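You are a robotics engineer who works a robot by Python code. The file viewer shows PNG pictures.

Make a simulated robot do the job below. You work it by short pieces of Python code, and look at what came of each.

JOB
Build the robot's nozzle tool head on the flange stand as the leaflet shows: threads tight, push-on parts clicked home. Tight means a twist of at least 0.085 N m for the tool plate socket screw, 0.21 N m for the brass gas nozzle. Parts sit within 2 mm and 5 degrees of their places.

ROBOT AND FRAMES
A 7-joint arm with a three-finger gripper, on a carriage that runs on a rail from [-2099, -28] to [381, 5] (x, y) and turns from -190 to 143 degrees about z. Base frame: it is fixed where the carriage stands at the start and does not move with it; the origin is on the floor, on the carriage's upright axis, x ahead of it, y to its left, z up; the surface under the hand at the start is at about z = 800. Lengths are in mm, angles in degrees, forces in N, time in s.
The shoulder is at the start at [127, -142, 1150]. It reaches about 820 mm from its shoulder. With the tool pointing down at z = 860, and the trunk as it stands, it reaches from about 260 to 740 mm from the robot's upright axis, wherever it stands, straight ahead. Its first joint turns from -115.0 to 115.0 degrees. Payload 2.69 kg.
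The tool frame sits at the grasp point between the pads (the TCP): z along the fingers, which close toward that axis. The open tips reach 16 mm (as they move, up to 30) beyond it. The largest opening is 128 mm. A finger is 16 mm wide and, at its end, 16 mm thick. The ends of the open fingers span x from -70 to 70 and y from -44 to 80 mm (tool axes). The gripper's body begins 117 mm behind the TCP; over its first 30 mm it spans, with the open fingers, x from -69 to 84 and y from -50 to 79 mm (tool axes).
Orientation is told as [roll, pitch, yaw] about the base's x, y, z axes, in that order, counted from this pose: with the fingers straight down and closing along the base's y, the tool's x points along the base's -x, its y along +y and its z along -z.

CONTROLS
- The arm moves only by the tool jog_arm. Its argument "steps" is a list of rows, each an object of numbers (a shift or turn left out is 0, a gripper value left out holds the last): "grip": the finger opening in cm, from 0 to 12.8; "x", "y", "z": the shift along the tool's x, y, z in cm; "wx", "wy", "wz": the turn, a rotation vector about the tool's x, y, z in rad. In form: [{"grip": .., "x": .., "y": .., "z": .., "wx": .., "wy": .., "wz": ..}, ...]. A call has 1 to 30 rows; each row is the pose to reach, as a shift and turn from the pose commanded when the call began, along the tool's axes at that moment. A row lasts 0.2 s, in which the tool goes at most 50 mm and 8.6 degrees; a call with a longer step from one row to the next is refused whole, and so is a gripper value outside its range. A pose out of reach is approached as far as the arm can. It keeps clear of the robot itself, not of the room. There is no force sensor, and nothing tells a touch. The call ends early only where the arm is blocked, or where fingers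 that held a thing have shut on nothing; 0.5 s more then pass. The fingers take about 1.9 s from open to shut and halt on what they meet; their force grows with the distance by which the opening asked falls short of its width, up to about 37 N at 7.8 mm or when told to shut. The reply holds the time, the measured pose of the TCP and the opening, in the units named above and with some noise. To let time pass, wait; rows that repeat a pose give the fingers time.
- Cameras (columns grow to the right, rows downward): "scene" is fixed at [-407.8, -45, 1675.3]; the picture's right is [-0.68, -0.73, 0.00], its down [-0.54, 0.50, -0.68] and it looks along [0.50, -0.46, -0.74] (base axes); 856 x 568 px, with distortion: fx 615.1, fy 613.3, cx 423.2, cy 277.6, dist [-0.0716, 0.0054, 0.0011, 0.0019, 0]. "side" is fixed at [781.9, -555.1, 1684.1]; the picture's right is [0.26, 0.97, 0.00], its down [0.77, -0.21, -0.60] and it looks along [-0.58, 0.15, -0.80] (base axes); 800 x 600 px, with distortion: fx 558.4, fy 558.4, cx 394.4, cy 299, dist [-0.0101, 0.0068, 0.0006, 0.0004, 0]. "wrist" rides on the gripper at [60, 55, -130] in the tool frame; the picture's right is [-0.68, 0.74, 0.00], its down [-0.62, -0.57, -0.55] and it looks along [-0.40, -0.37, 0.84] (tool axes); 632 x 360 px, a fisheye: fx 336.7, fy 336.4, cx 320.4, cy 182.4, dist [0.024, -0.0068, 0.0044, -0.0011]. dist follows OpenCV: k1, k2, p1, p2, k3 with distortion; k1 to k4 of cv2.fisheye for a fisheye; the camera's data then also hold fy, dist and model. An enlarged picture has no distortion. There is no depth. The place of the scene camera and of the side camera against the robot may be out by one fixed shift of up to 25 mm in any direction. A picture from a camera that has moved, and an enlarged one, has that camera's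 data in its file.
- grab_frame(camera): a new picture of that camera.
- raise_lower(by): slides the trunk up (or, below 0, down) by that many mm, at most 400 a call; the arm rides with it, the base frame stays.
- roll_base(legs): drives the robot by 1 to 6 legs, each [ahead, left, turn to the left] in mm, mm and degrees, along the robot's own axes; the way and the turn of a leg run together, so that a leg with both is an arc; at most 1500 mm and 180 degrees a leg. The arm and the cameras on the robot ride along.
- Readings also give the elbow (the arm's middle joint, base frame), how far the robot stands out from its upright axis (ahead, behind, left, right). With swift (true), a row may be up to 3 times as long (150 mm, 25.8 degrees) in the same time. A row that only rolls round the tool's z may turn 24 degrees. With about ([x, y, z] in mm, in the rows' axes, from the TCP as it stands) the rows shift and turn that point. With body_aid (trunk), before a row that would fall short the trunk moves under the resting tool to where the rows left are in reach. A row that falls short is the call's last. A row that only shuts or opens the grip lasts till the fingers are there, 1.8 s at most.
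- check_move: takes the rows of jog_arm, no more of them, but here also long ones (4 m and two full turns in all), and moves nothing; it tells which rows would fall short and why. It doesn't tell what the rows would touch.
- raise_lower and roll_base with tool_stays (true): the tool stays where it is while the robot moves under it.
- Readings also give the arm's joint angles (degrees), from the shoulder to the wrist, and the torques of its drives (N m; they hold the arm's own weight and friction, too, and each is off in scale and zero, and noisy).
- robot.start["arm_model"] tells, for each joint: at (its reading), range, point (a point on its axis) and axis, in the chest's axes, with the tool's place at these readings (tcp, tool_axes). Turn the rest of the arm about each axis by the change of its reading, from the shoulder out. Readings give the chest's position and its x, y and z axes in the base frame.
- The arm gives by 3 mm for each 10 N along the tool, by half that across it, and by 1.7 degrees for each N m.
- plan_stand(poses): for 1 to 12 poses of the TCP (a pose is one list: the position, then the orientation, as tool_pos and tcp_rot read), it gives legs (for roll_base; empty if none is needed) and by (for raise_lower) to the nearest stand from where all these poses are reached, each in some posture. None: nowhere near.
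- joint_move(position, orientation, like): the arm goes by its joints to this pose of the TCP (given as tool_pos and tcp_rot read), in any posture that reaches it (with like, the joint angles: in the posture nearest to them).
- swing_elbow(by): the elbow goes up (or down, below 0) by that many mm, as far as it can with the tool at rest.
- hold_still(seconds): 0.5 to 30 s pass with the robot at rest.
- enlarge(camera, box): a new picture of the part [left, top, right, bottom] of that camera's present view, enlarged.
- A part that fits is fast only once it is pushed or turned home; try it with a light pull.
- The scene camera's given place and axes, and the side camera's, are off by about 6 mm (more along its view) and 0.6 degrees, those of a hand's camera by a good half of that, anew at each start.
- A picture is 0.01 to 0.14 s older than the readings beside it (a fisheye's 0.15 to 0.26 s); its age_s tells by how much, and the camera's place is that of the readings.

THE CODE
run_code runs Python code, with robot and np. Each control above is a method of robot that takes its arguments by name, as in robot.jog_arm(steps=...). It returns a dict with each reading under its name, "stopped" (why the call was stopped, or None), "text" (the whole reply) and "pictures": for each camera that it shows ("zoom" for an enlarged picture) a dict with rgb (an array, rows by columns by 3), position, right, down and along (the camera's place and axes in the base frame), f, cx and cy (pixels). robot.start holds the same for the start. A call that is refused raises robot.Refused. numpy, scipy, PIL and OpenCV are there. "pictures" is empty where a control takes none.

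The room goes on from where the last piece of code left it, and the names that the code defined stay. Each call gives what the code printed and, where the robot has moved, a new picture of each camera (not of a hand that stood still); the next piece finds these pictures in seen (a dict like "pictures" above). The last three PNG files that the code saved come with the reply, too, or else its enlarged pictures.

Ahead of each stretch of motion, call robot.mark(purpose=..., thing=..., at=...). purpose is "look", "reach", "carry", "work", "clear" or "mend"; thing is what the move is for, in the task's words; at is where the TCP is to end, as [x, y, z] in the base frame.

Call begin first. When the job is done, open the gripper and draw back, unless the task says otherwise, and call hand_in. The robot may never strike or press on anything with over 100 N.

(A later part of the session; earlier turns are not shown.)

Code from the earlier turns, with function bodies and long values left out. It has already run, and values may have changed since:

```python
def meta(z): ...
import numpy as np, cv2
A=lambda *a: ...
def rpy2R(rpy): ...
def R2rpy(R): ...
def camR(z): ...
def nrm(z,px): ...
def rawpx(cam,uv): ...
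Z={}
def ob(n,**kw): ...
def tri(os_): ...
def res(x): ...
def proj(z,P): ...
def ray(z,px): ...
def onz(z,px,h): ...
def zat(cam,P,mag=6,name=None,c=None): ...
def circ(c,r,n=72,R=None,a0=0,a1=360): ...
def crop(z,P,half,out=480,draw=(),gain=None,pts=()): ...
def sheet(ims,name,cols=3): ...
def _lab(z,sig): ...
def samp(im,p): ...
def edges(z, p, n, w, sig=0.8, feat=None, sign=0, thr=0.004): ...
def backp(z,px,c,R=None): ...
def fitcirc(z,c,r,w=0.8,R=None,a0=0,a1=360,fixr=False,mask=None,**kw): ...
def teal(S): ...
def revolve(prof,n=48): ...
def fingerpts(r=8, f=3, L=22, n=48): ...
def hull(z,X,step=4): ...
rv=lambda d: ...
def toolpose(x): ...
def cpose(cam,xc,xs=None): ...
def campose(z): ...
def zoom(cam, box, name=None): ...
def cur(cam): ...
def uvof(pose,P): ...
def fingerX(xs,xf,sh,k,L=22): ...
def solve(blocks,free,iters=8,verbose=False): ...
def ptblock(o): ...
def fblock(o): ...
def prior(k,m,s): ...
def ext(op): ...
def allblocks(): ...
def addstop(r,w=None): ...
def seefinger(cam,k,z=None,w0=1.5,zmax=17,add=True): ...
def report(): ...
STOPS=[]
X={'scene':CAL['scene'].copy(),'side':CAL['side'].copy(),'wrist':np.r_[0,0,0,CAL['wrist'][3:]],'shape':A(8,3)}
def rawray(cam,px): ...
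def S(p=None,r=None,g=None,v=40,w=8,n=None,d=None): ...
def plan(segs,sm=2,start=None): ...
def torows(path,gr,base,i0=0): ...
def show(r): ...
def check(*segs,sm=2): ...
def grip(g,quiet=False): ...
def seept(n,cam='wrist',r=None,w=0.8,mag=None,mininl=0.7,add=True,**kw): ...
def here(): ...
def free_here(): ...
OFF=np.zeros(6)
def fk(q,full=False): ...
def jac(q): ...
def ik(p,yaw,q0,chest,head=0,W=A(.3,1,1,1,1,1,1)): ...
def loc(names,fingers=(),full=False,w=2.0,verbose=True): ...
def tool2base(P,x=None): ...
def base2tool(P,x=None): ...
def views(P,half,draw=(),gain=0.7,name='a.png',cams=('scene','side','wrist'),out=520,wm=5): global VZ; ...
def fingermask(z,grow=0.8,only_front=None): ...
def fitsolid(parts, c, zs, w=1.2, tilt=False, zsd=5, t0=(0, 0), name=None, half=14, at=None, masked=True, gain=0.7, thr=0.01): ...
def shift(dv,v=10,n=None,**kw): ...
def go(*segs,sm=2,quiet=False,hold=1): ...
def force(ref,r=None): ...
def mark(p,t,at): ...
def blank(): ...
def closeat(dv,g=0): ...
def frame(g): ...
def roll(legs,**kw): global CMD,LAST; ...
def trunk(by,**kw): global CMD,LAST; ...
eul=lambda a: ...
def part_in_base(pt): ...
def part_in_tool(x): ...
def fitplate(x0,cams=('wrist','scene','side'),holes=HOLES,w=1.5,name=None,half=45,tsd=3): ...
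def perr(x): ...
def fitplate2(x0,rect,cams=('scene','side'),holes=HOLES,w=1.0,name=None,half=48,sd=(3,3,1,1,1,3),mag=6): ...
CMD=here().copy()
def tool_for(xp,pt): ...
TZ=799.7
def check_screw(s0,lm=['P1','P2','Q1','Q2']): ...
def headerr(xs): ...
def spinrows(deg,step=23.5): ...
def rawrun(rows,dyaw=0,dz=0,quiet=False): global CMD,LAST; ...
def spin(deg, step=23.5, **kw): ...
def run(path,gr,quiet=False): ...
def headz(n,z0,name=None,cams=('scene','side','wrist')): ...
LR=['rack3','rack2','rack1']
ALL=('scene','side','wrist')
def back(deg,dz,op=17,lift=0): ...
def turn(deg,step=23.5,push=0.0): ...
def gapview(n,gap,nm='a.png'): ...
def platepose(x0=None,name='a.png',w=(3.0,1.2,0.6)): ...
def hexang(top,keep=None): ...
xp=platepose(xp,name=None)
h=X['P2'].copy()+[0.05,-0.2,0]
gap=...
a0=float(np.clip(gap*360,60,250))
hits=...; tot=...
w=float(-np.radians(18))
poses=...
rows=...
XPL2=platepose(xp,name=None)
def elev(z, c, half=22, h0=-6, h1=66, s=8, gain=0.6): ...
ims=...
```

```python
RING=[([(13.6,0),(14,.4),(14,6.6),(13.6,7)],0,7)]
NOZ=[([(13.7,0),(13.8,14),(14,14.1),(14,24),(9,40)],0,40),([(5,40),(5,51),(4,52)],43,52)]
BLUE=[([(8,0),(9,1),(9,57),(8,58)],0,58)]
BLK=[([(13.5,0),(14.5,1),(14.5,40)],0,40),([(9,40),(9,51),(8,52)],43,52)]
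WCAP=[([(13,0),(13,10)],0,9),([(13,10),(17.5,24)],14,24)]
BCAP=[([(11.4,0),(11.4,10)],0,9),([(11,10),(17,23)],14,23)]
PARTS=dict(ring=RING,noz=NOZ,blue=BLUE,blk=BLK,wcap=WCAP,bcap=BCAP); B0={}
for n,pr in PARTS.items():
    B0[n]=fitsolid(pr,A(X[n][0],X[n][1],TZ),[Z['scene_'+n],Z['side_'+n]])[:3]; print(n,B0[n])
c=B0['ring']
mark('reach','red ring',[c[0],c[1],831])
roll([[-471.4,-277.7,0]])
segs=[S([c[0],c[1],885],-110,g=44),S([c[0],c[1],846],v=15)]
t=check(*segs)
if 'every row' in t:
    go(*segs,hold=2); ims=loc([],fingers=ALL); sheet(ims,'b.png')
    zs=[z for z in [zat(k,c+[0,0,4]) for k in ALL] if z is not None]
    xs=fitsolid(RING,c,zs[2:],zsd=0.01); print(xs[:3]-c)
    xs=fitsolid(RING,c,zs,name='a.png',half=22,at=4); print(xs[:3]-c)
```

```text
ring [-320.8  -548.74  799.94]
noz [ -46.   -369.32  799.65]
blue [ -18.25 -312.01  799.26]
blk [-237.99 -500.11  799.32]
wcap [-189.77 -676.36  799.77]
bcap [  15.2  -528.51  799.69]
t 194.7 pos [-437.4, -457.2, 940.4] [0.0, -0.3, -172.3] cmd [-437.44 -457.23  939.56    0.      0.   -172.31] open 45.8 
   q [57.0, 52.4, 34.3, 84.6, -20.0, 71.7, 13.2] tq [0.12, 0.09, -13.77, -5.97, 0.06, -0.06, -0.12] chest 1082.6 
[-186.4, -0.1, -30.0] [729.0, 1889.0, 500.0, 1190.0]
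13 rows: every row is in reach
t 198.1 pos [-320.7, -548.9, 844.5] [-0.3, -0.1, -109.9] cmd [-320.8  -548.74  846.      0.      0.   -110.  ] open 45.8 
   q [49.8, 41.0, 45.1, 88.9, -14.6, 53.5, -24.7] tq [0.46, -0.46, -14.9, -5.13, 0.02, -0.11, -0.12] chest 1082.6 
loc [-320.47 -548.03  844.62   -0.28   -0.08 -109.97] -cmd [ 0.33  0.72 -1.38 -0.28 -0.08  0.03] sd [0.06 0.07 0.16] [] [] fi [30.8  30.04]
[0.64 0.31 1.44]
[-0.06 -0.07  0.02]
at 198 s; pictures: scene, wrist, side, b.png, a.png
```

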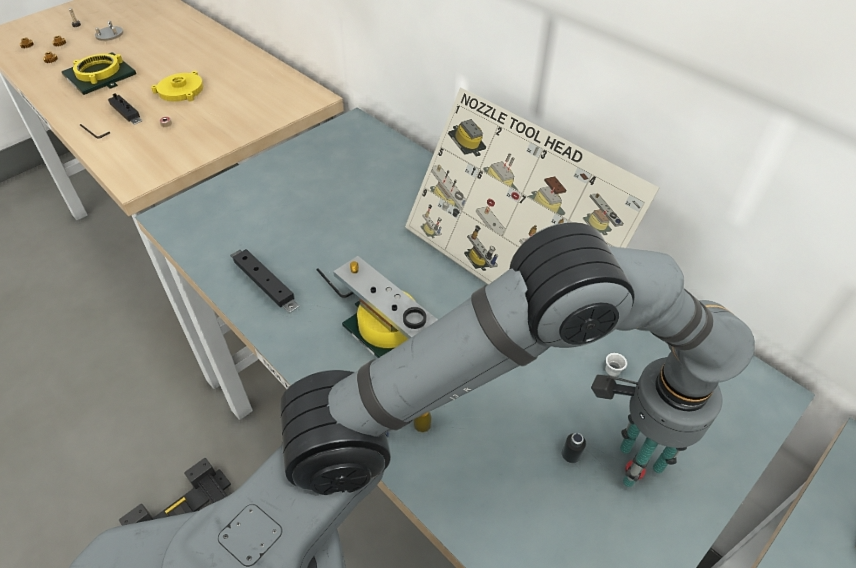

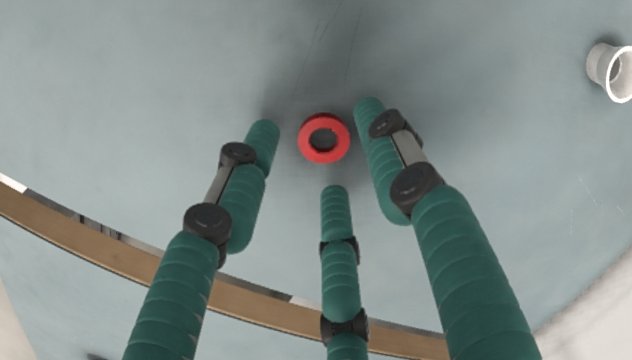

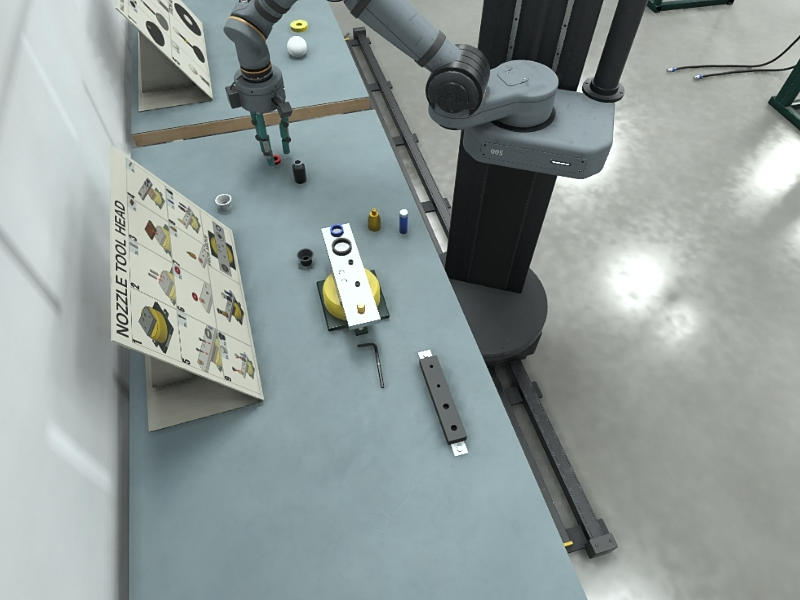

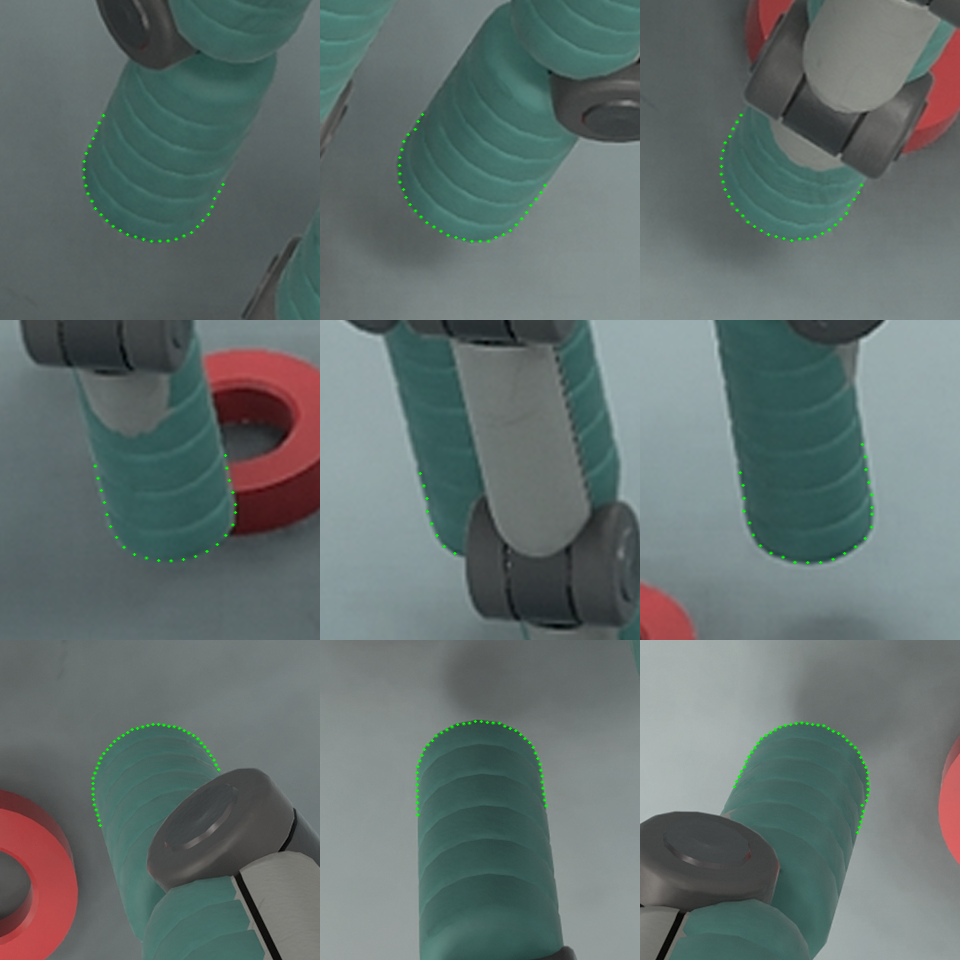

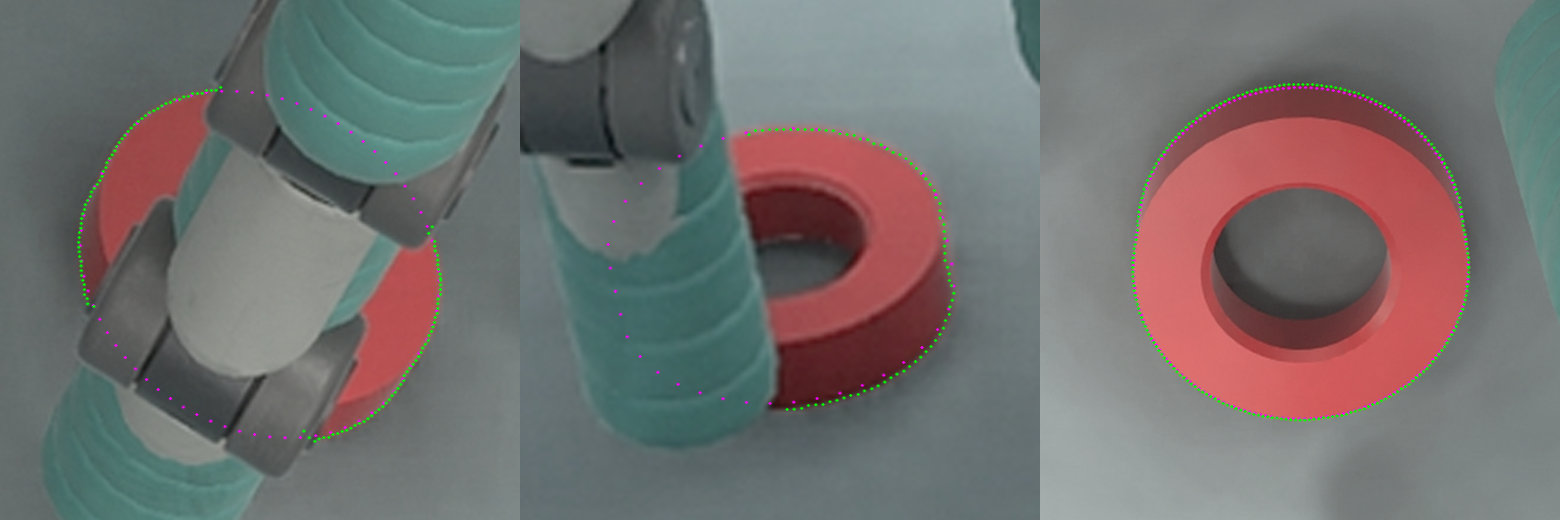

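```python
RING=[([(14,0),(14,7)],0,7)]
STUD=[([(6.9,0),(7,7),(7,16.8),(5.8,18)],4,18)]
PO=XPL2[:3].copy(); RP=rv([0,0,XPL2[5]])
st=PO+RP@A(85,0,0); xs=fitsolid(STUD,st,[zat(k,st+[0,0,9]) for k in ('scene','side')],name='b.png',half=16,at=9); print('stud',xs[:3]-st); ST=np.r_[xs[:2],PO[2]]
CMD[3:5]=[-0.1,-0.15]
dv=np.r_[c[:2],830.9]-here()[:3]
go(S(d=np.r_[dv,0.1,0.15],v=8,g=38),sm=1); loc([],fingers=ALL); dv=np.r_[c[:2],830.8]-here()[:3]; print(dv); assert np.abs(dv).max()<2
r=closeat(dv*.7,21); assert 25<r['opening']<30
E_=30.9; OFF[:]=0; OFF[:3]=[0.2,0.3,-1]
mark('carry','red ring',ST+[0,0,E_])
segs=[S(d=[0,0,25],v=15),S([c[0]+50,c[1]+5,925],-100),S(ST+[-40,0,E_+42],-30,v=45),S(ST+[0,0,E_+38],-25,v=25),S(ST+[0,0,E_+18+3.5],v=9)]
t=check(*segs)
if 'every row' in t:
    go(*segs,hold=2); loc(LR,fingers=ALL)
    e=tool2base([0,0,E_]); zs=[zat(k,e) for k in ALL]
    xs=fitsolid(RING,e,zs,name='a.png',half=24,at=0,tilt=True,w=1.5); tp=base2tool(xs[:3]); print(xs[:3]-ST,xs[3:],tp); ref=len(STOPS)-1
```

```text
stud [-0.06  0.01 -0.02]
t 198.9 pos [-321.9, -549.1, 829.1] [-0.3, -0.1, -109.9] cmd [-321.12 -549.46  832.28    0.      0.   -110.  ] open 38.4 
   q [49.6, 41.2, 47.1, 88.6, -14.0, 51.5, -24.2] tq [-0.27, 0.61, -15.14, -4.98, 0.04, -0.11, -0.03] chest 1082.6 
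loc [-321.4  -549.16  831.43   -0.28   -0.07 -109.85] -cmd [-0.27  0.3  -0.85 -0.28 -0.07  0.15] sd [0.06 0.09 0.17] [] [] fi [27.24 30.02]
[ 0.6   0.42 -0.63]
t 200.1 pos [-321.8, -550.1, 831.4] [-0.3, -0.1, -109.9] cmd [-320.7  -549.17  831.84    0.      0.   -110.  ] open 26.8 
   q [49.6, 41.1, 47.1, 88.6, -14.0, 51.5, -24.0] tq [0.13, 0.12, -14.8, -5.37, -0.03, -0.02, -0.08] chest 1082.6 
20 rows: every row is in reach
t 204.6 pos [222.3, -456.8, 932.3] [-0.1, -0.1, -25.2] cmd [ 222.64 -456.67  933.97    0.      0.    -25.  ] open 26.8 
   q [12.2, 11.1, 32.2, 90.0, -18.6, 67.7, -46.8] tq [-0.1, 0.06, -13.42, -5.84, -0.03, 0.0, -0.09] chest 1082.6 
loc [ 222.36 -457.46  932.9    -0.05   -0.09  -25.05] -cmd [-0.27 -0.79 -1.07 -0.05 -0.09 -0.05] sd [0.08 0.06 0.15] ['rack3', 'rack2', 'rack1'] [0.2 0.1 0.2] fi [21.03 29.53]
[-0.42 -1.16 21.24] [0.16 0.12] [-0.03 -0.01 31.09]
at 205 s; pictures: scene, wrist, side, b.png, a.png
```

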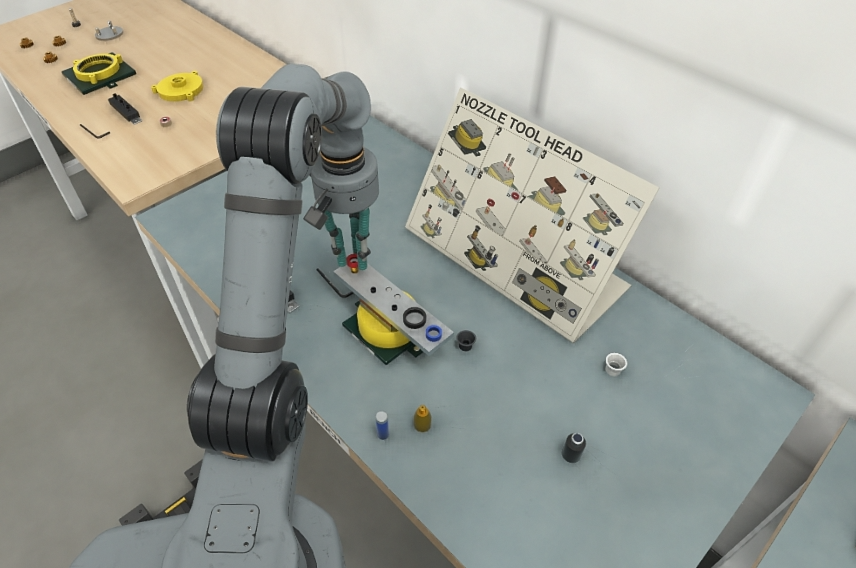

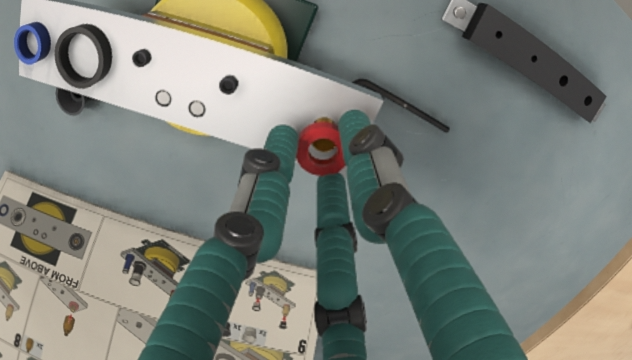

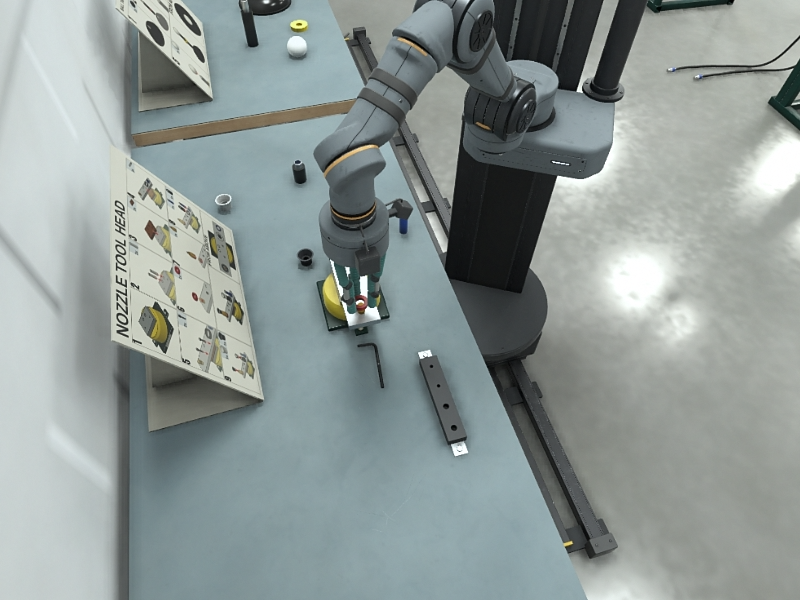

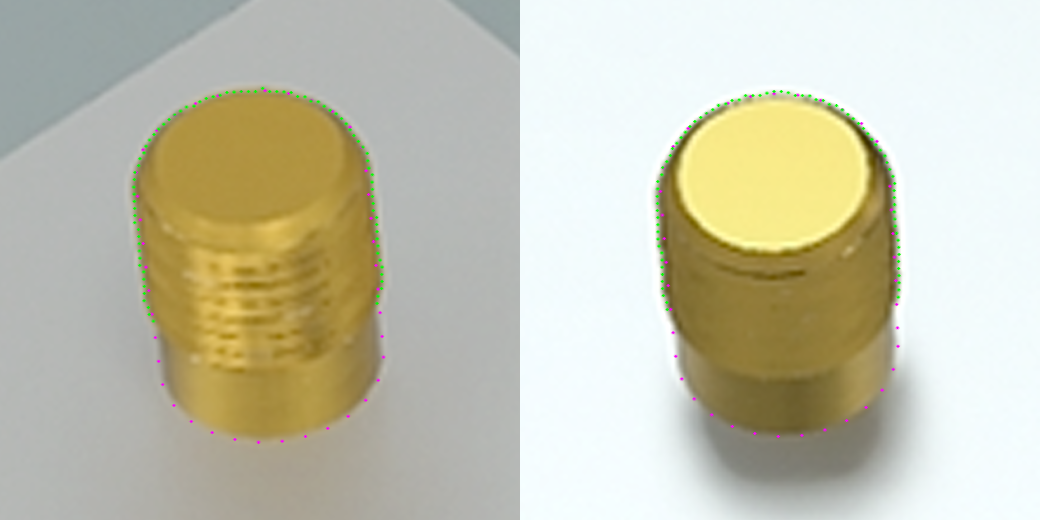

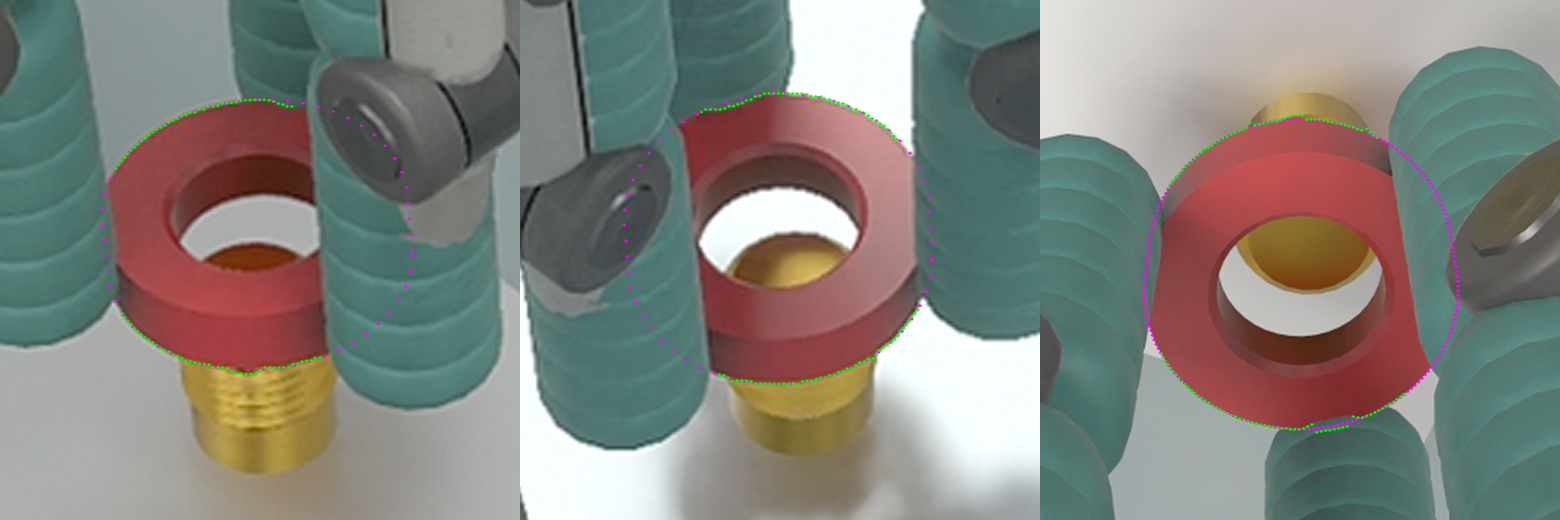

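```python
def where(tgt,lm=None):
    loc(LR if lm is None else lm,fingers=ALL); e=tool2base(tp)-tgt; F=force(ref); print('part - place',e,'F',F); return e,F
e=xs[:3]-ST
go(S(d=[-e[0],-e[1],-2.2],n=1),S(d=[0,0,-6],n=2),sm=1)
e,F=where(ST)
if e[2]<14.5 and F[2]<5:
    go(S(d=[-e[0]*.7,-e[1]*.7,-(e[2]-2)],n=3),S(d=[0,0,-5.5],n=2),sm=1)
    e,F=where(ST)
zs=[zat(k,ST+[0,0,5]) for k in ALL]
xs=fitsolid(RING,ST+e,zs,name='a.png',half=24,at=5,tilt=True,w=1.0); print(xs[:3]-ST,xs[3:])
```

```text
t 205.7 pos [221.4, -456.5, 926.2] [0.0, -0.1, -25.0] cmd [ 223.06 -455.52  925.77    0.      0.    -25.  ] open 26.8 
   q [11.9, 11.4, 32.8, 91.2, -17.9, 65.5, -46.1] tq [-0.02, 0.2, -13.53, -5.92, -0.03, 0.02, -0.06] chest 1082.6 
loc [ 222.24 -455.94  924.36   -0.05   -0.04  -24.99] -cmd [-0.82 -0.43 -1.41 -0.05 -0.04  0.01] sd [0.08 0.06 0.15] ['rack3', 'rack2', 'rack1'] [0.2 0.  0.1] fi [21.04 29.53]
part - place [-0.57  0.38 12.7 ] F [ 0.11 -0.03 -0.38]
t 207.2 pos [222.2, -456.1, 911.8] [0.0, -0.3, -25.1] cmd [ 223.46 -455.78  909.57    0.      0.    -25.  ] open 26.8 
   q [11.7, 11.8, 34.1, 92.5, -16.6, 62.3, -45.3] tq [0.25, -0.05, -10.07, -3.84, -0.04, -0.08, -0.1] chest 1083.7 
loc [ 222.44 -456.12  911.54    0.01   -0.31  -25.04] -cmd [-1.02 -0.34  1.97  0.01 -0.31 -0.04] sd [0.08 0.06 0.15] ['rack3', 'rack2', 'rack1'] [0.1 0.  0.1] fi [21.04 29.43]
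part - place [-0.23  0.16 -0.11] F [-0.03  0.27  8.92]
[-0.2   0.16 -0.02] [-0.12 -0.1 ]
at 207 s; pictures: scene, wrist, side, a.png
```

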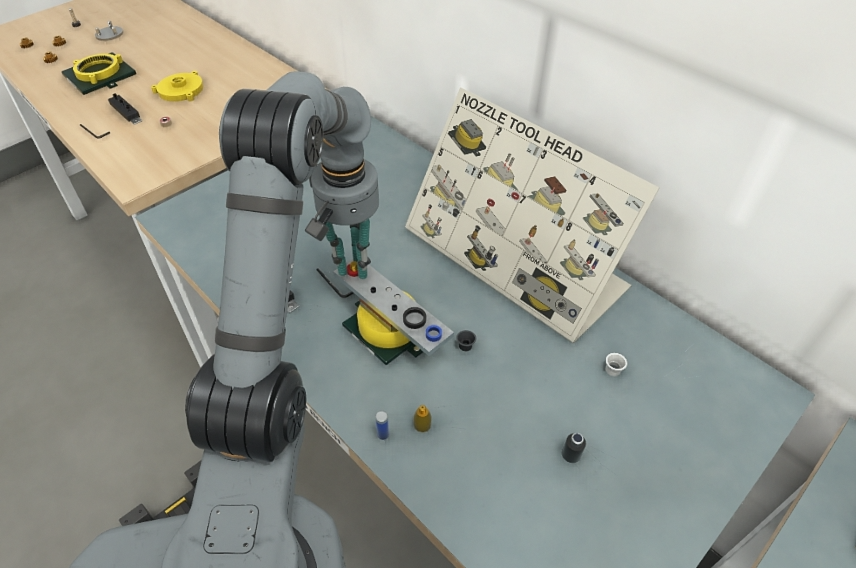

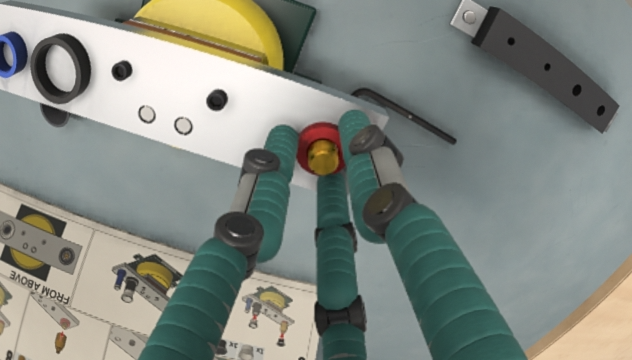

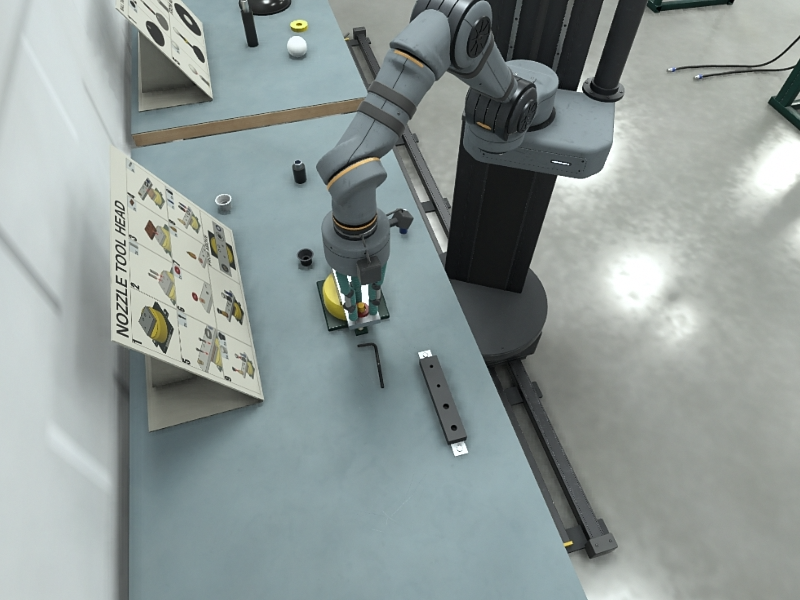

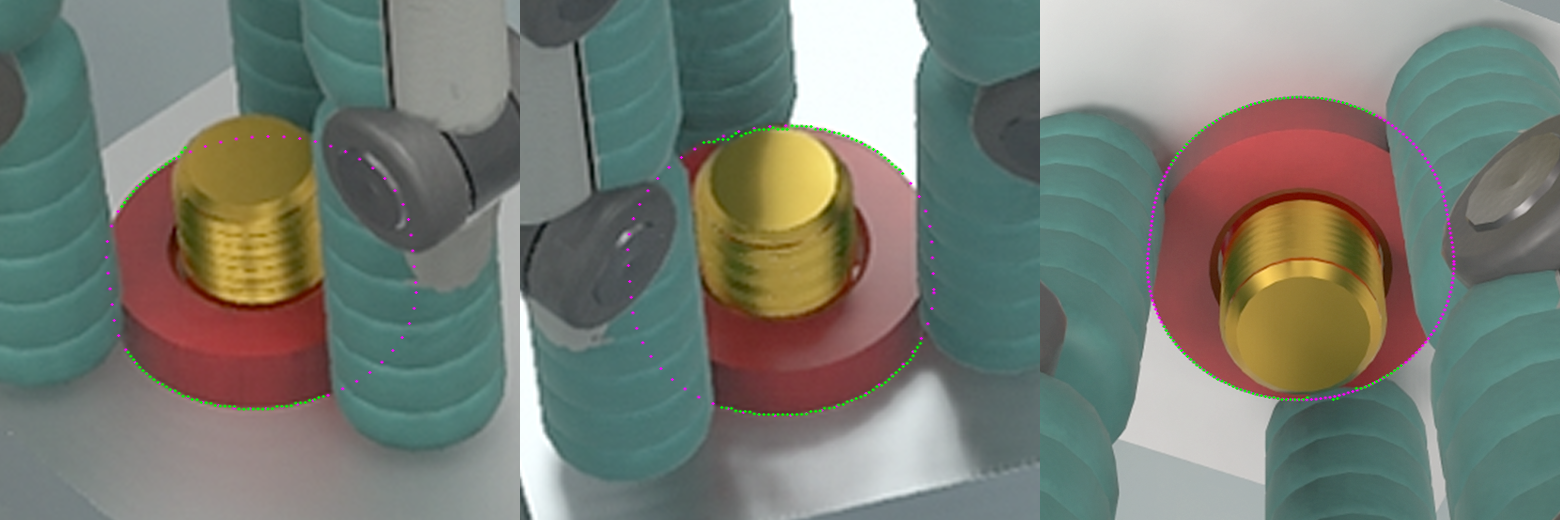

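```python
mark('clear','red ring',ST+[0,0,60])
rawrun([{'z':-0.3},{'z':-0.3,'grip':4.2}],0,3)
c=B0['noz']; E_=36.0; OFF[:3]=[-0.5,-0.2,-0.8]
print(ik(c+[0,0,E_],35,LAST['joint angles'],np.array(LAST['chest position']),-30))
mark('reach','brass gas nozzle',c+[0,0,E_])
segs=[S(d=[0,0,32],v=16),S([c[0]+40,c[1]-14,938],28,v=42),S(c+[0,0,100],35,v=30),S(c+[0,0,E_],v=16)]
t=check(*segs)
if 'every row' in t:
    go(*segs,hold=2); loc([],fingers=ALL)
    zs=[z for z in [zat(k,c+[0,0,24],6 if k!='wrist' else 4.5) for k in ALL] if z is not None]
    xs=fitsolid(NOZ,c,zs,name='a.png',half=34,at=24); print(xs[:3]-c, base2tool(xs[:3]+[0,0,15]))
```

```text
t 208.1 pos [223.0, -456.3, 911.9] [0.2, 0.0, -25.1] cmd [ 223.46 -455.78  912.57    0.      0.    -25.  ] open 42.2 
   q [11.8, 11.6, 34.3, 92.0, -17.0, 63.0, -45.4] tq [-0.02, 0.12, -13.33, -5.6, -0.04, -0.08, -0.05] chest 1083.1 
(array([  27.57,   31.7 ,   20.33,  150.53,   -2.67,   10.57, -126.91]), np.float64(1.8852829216231156e-13))
17 rows: every row is in reach
t 212.1 pos [-45.1, -370.0, 835.4] [0.0, 0.0, 35.0] cmd [ -45.5  -369.12  836.45    0.      0.     35.  ] open 42.2 
   q [15.6, 50.3, 22.6, 145.0, -3.7, 14.3, -134.4] tq [-0.2, 0.16, -8.84, -2.59, -0.15, -0.03, 0.0] chest 1083.5 
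loc [ -45.94 -370.34  835.45   -0.01    0.01   35.03] -cmd [-0.44 -1.22 -1.01 -0.01  0.01  0.03] sd [0.07 0.06 0.17] [] [] fi [29.04 30.2 ]
[-0.06  0.03 -0.12] [-0.51  0.93 20.92]
at 212 s; pictures: scene, wrist, side, a.png
```

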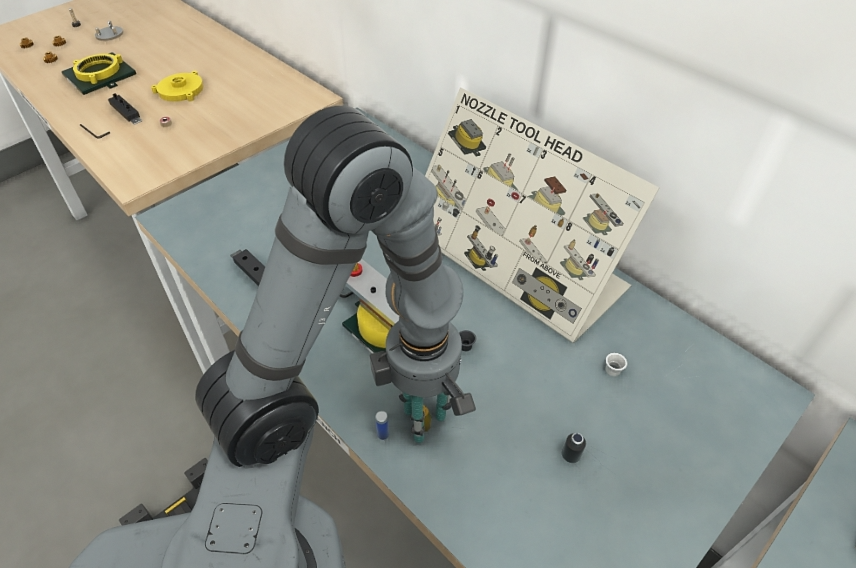

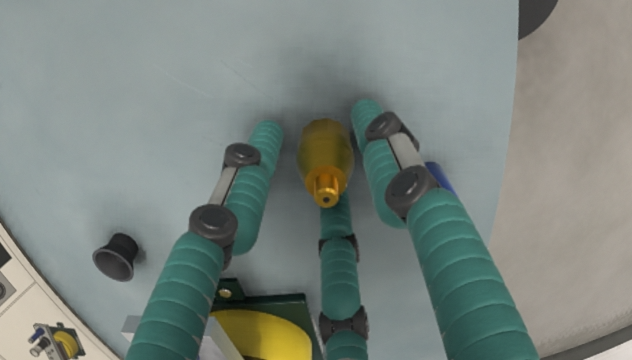

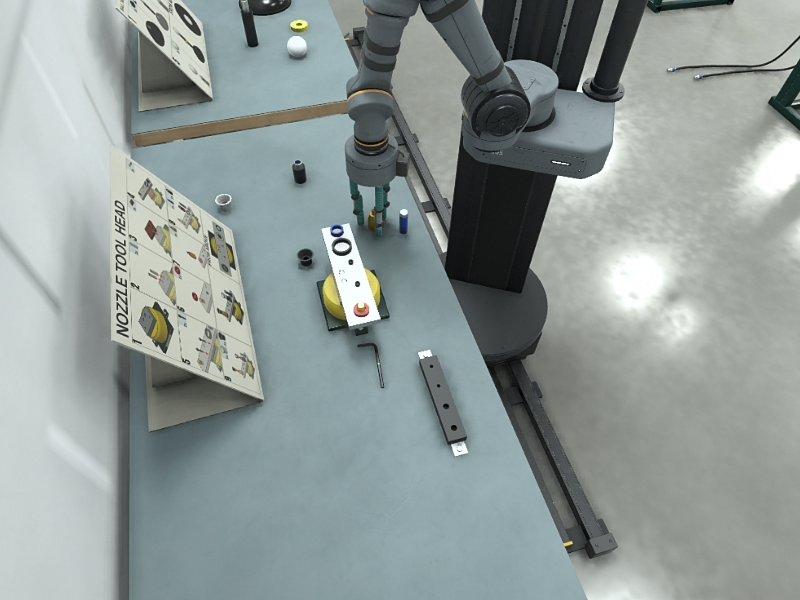

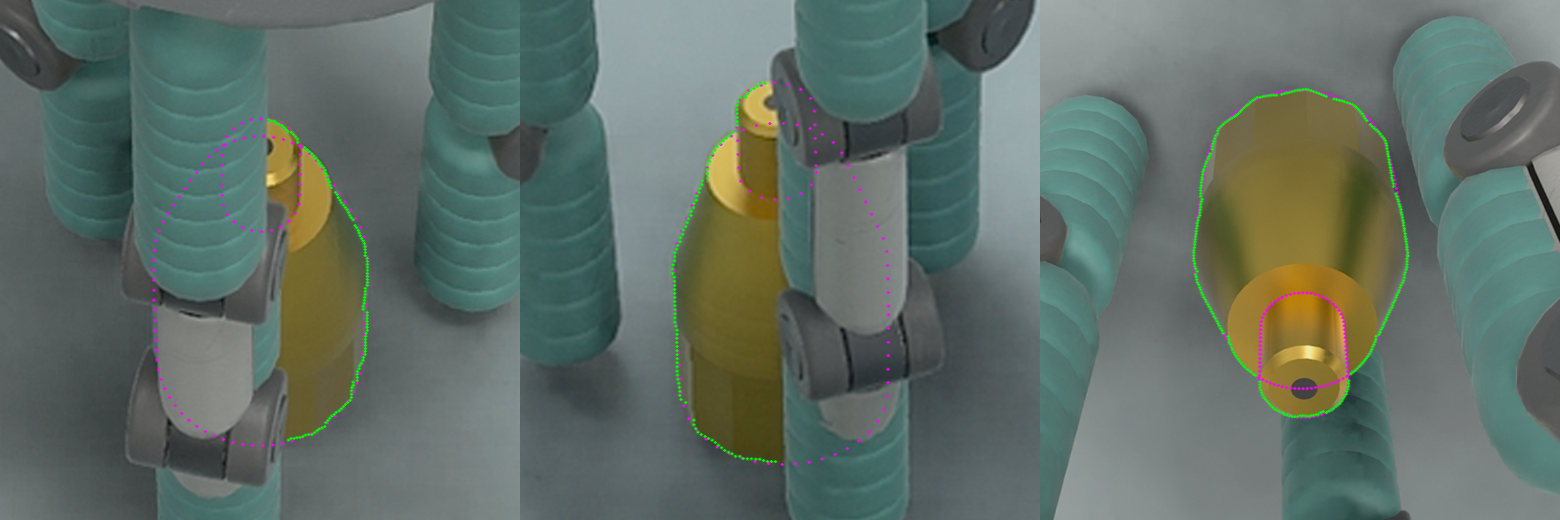

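```python
dv=xs[:3]+[0,0,15]-tool2base([0,0,21]); r=closeat([dv[0]*.8,dv[1]*.8,0],0); assert 25<r['opening']<30
E_=35.6; OFF[:3]=[-0.6,-0.5,-0.8]
mark('carry','brass gas nozzle',ST+[0,0,7+E_])
segs=[S(d=[0,0,20],v=12),S(c+[10,-4,915-TZ+E_-10],50,v=35),S(ST+[-30,8,E_+42],88),S(ST+[0,0,E_+38],92,v=25),S(ST+[0,0,E_+18+3],v=9)]
t=check(*segs)
if 'every row' in t:
    go(*segs,hold=2); loc([],fingers=ALL)
    e=tool2base([0,0,E_]); zs=[zat(k,e+[0,0,20],6 if k!='wrist' else 4.5) for k in ALL]
    xs=fitsolid(NOZ,e,zs,name='a.png',half=38,at=18,tilt=True,w=1.2); tp=base2tool(xs[:3]); print(xs[:3]-ST,xs[3:],tp); ref=len(STOPS)-1
```

```text
t 213.2 pos [-46.3, -369.8, 836.7] [-0.1, 0.1, 35.0] cmd [ -45.59 -368.28  836.45    0.      0.     35.  ] open 27.7 
   q [15.6, 50.4, 22.4, 145.4, -3.5, 14.0, -134.5] tq [0.0, 0.18, -8.62, -2.35, -0.16, 0.09, -0.01] chest 1083.5 
16 rows: every row is in reach
t 217.1 pos [222.4, -454.2, 937.7] [-0.1, -0.4, 91.7] cmd [ 223.44 -455.87  937.97    0.      0.     92.  ] open 27.7 
   q [9.8, 14.4, 32.3, 88.9, -18.8, 69.3, -165.0] tq [0.11, -0.24, -13.81, -6.54, -0.11, 0.01, -0.04] chest 1083.3 
loc [ 222.89 -455.91  936.87   -0.02   -0.35   91.65] -cmd [-0.55 -0.04 -1.1  -0.02 -0.35 -0.35] sd [0.08 0.06 0.17] [] [] fi [21.55 29.61]
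[-0.05  0.63 20.63] [0.46 0.12] [ 0.05  0.12 35.67]
at 217 s; pictures: scene, wrist, side, a.png
```

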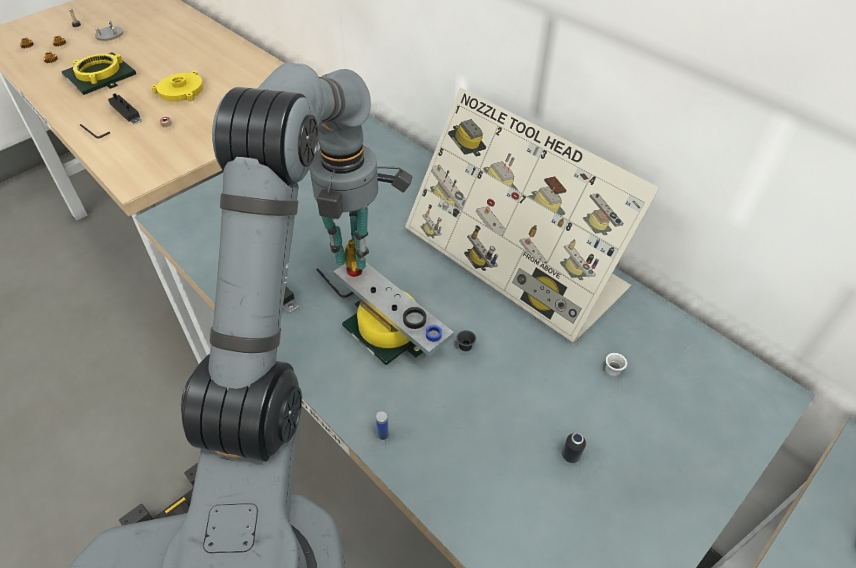

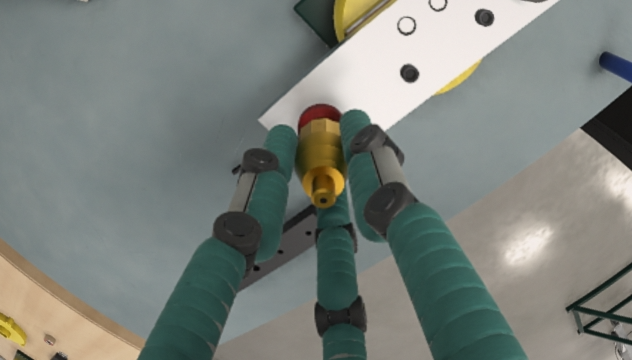

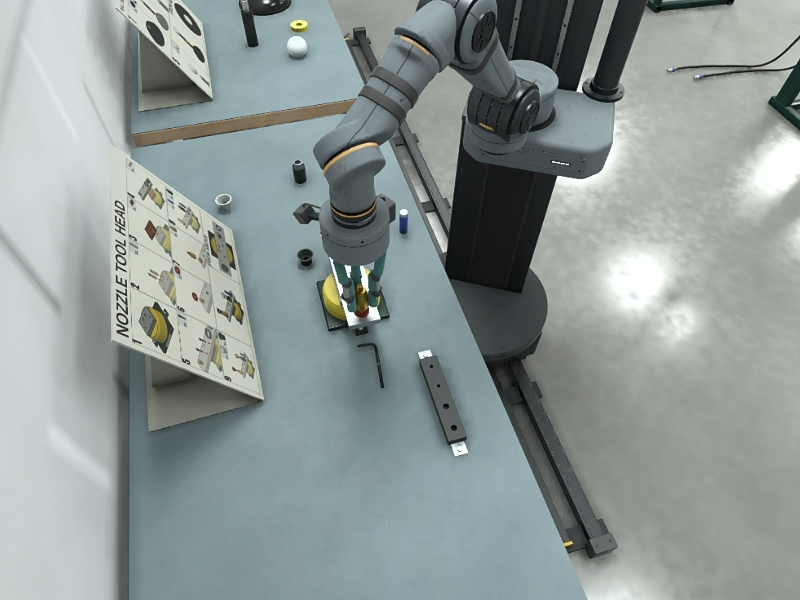

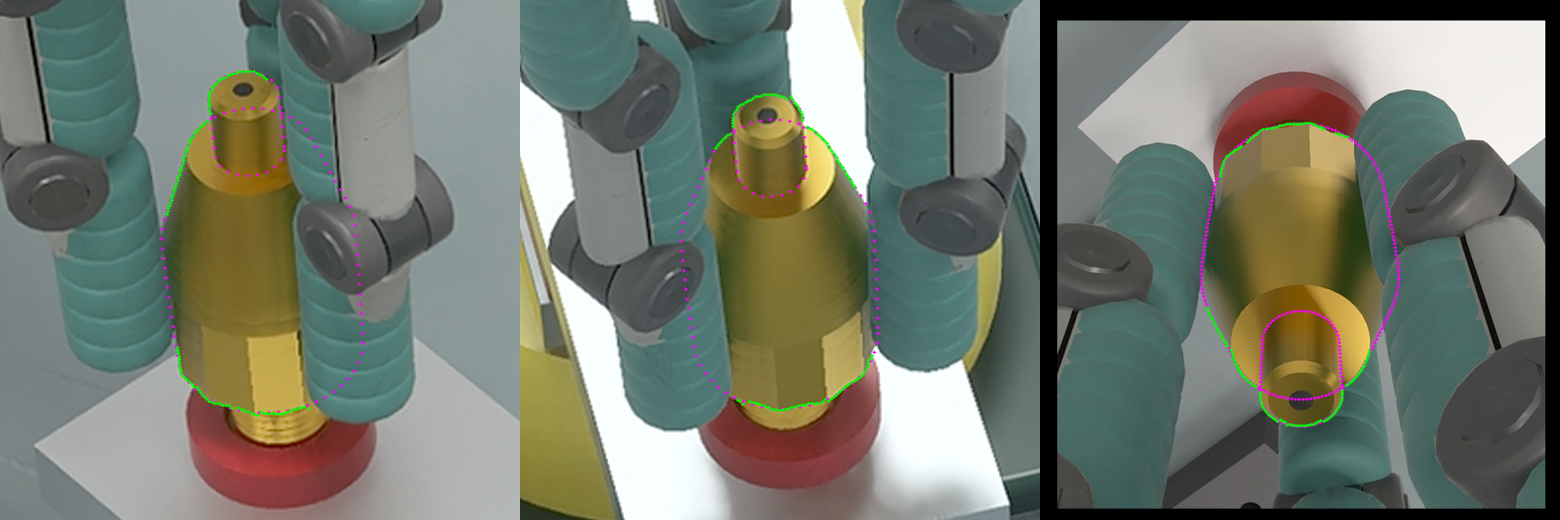

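```python
e=xs[:3]-ST
go(S(d=[-e[0]*.8,-e[1]*.8,-1.8,-0.1,0.1],n=1),S(d=[0,0,-3.4],n=2),sm=1)
e,F=where(ST,[])
for i in range(3):
    if F[2]>2.2: break
    go(S(d=[-e[0]*.5,-e[1]*.5,-2.2],n=1),sm=1); e,F=where(ST,[])
views(ST+[0,0,15],25,draw=[circ(ST+e,13.8,30)])
```

```text
t 218.1 pos [222.8, -457.3, 931.8] [-0.1, -0.3, 91.7] cmd [ 223.48 -456.38  932.77   -0.1     0.1    92.  ] open 27.7 
   q [9.8, 14.5, 32.9, 89.4, -18.4, 67.8, -164.6] tq [0.52, 0.66, -13.88, -6.97, -0.21, -0.08, -0.14] chest 1083.3 
loc [ 222.84 -456.98  930.79   -0.12   -0.22   91.7 ] -cmd [-0.64 -0.6  -1.97 -0.02 -0.32 -0.3 ] sd [0.1  0.08 0.18] [] [] fi [21.56 29.6 ]
part - place [-0.04 -0.51 14.55] F [ 0.38  0.6  -0.5 ]
t 218.8 pos [222.0, -455.7, 929.6] [-0.1, -0.3, 91.7] cmd [ 223.5  -456.12  930.57   -0.1     0.1    92.  ] open 27.7 
   q [9.7, 14.6, 33.0, 89.6, -18.3, 67.6, -164.6] tq [0.68, 0.26, -13.93, -7.07, -0.02, -0.25, -0.08] chest 1083.3 
loc [ 222.79 -456.7   929.51   -0.09   -0.23   91.65] -cmd [-0.71 -0.58 -1.06  0.01 -0.33 -0.35] sd [0.09 0.07 0.17] [] [] fi [21.56 29.56]
part - place [-0.11 -0.23 13.27] F [-0.64  0.98 -0.02]
t 219.5 pos [222.0, -455.7, 929.6] [-0.1, -0.3, 91.7] cmd [ 223.55 -456.01  928.37   -0.1     0.1    92.  ] open 27.7 
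   q [9.7, 14.5, 33.1, 89.5, -18.3, 67.5, -164.5] tq [0.53, 0.1, -11.69, -5.32, -0.12, -0.09, -0.05] chest 1083.4 
loc [ 222.88 -456.48  929.28   -0.09   -0.22   91.69] -cmd [-0.67 -0.47  0.91  0.01 -0.32 -0.31] sd [0.08 0.06 0.17] [] [] fi [21.47 29.58]
part - place [-0.02 -0.02 13.04] F [0.05 0.4  5.62]
at 220 s; pictures: scene, wrist, side, a.png
```

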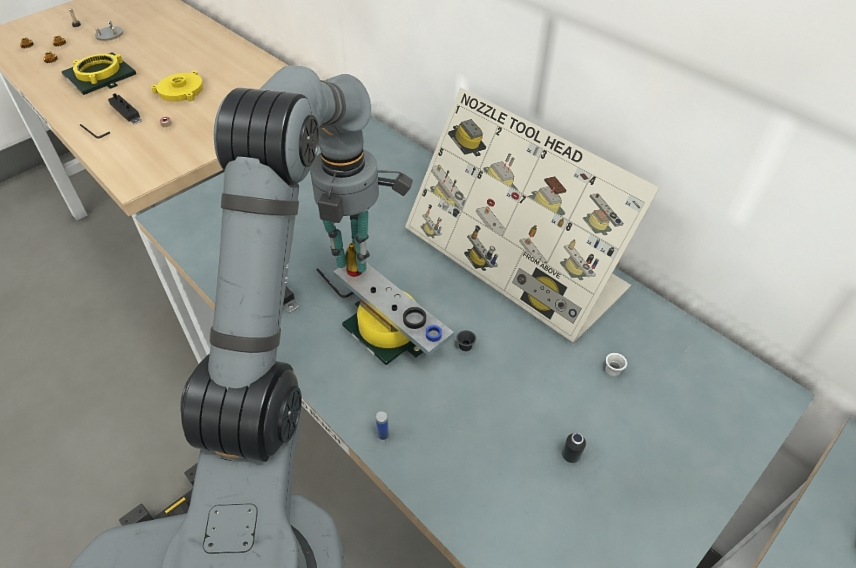

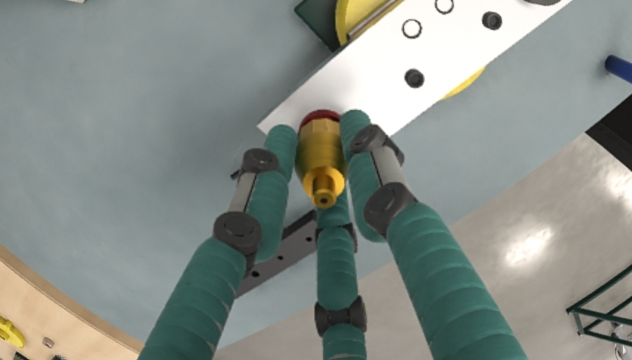

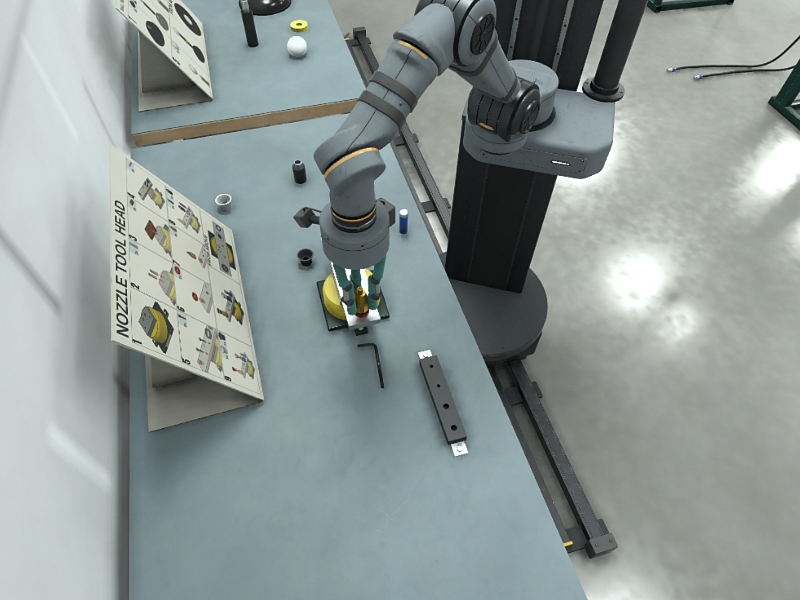

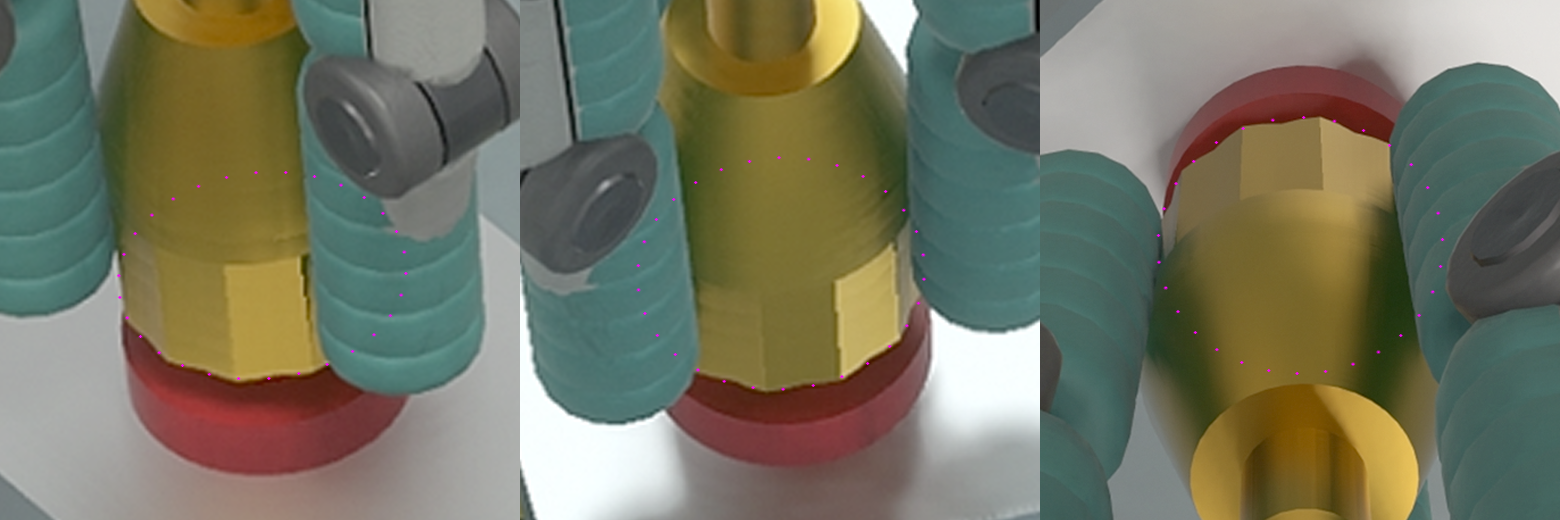

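```python
print(robot.check_move(steps=[{'wz':float(np.radians(a))} for a in spinrows(325)])['text'])
mark('work','brass gas nozzle',ST+[0,0,7+E_])
spin(325); e,F=where(ST,[])
def nozpose(z0,name='a.png'):
    c=ST+[0,0,z0]; zs=[zat(k,c+[0,0,20],6 if k!='wrist' else 4.5) for k in ALL]
    xs=fitsolid([(NOZ[0][0],8,40),NOZ[1]],c,zs,name=name,half=38,at=18,tilt=True,w=1.0); print('nozzle',xs[:3]-ST,xs[3:]); return xs[2]-ST[2]
nz=nozpose(e[2])
```

```text
every row is in reach
t 222.9 pos [222.4, -458.3, 929.5] [-0.1, -0.1, 127.0] cmd [ 223.55 -456.01  928.37   -0.1     0.1  -233.  ] open 27.7 
   q [-27.0, 61.5, 46.2, 64.4, -23.6, 82.4, 144.9] tq [0.07, 1.06, -14.09, -5.65, -0.4, 0.04, 0.0] chest 1083.0 
loc [ 222.85 -456.51  927.96   -0.05   -0.1  -232.95] -cmd [-0.71 -0.5  -0.41  0.05 -0.2   0.05] sd [0.08 0.06 0.16] [] [] fi [21.43 29.64]
part - place [-0.07 -0.17 11.72] F [ 1.54 -0.36 -0.04]
nozzle [ 0.04  0.01 11.42] [0.02 0.01]
at 223 s; pictures: scene, wrist, side, a.png
```

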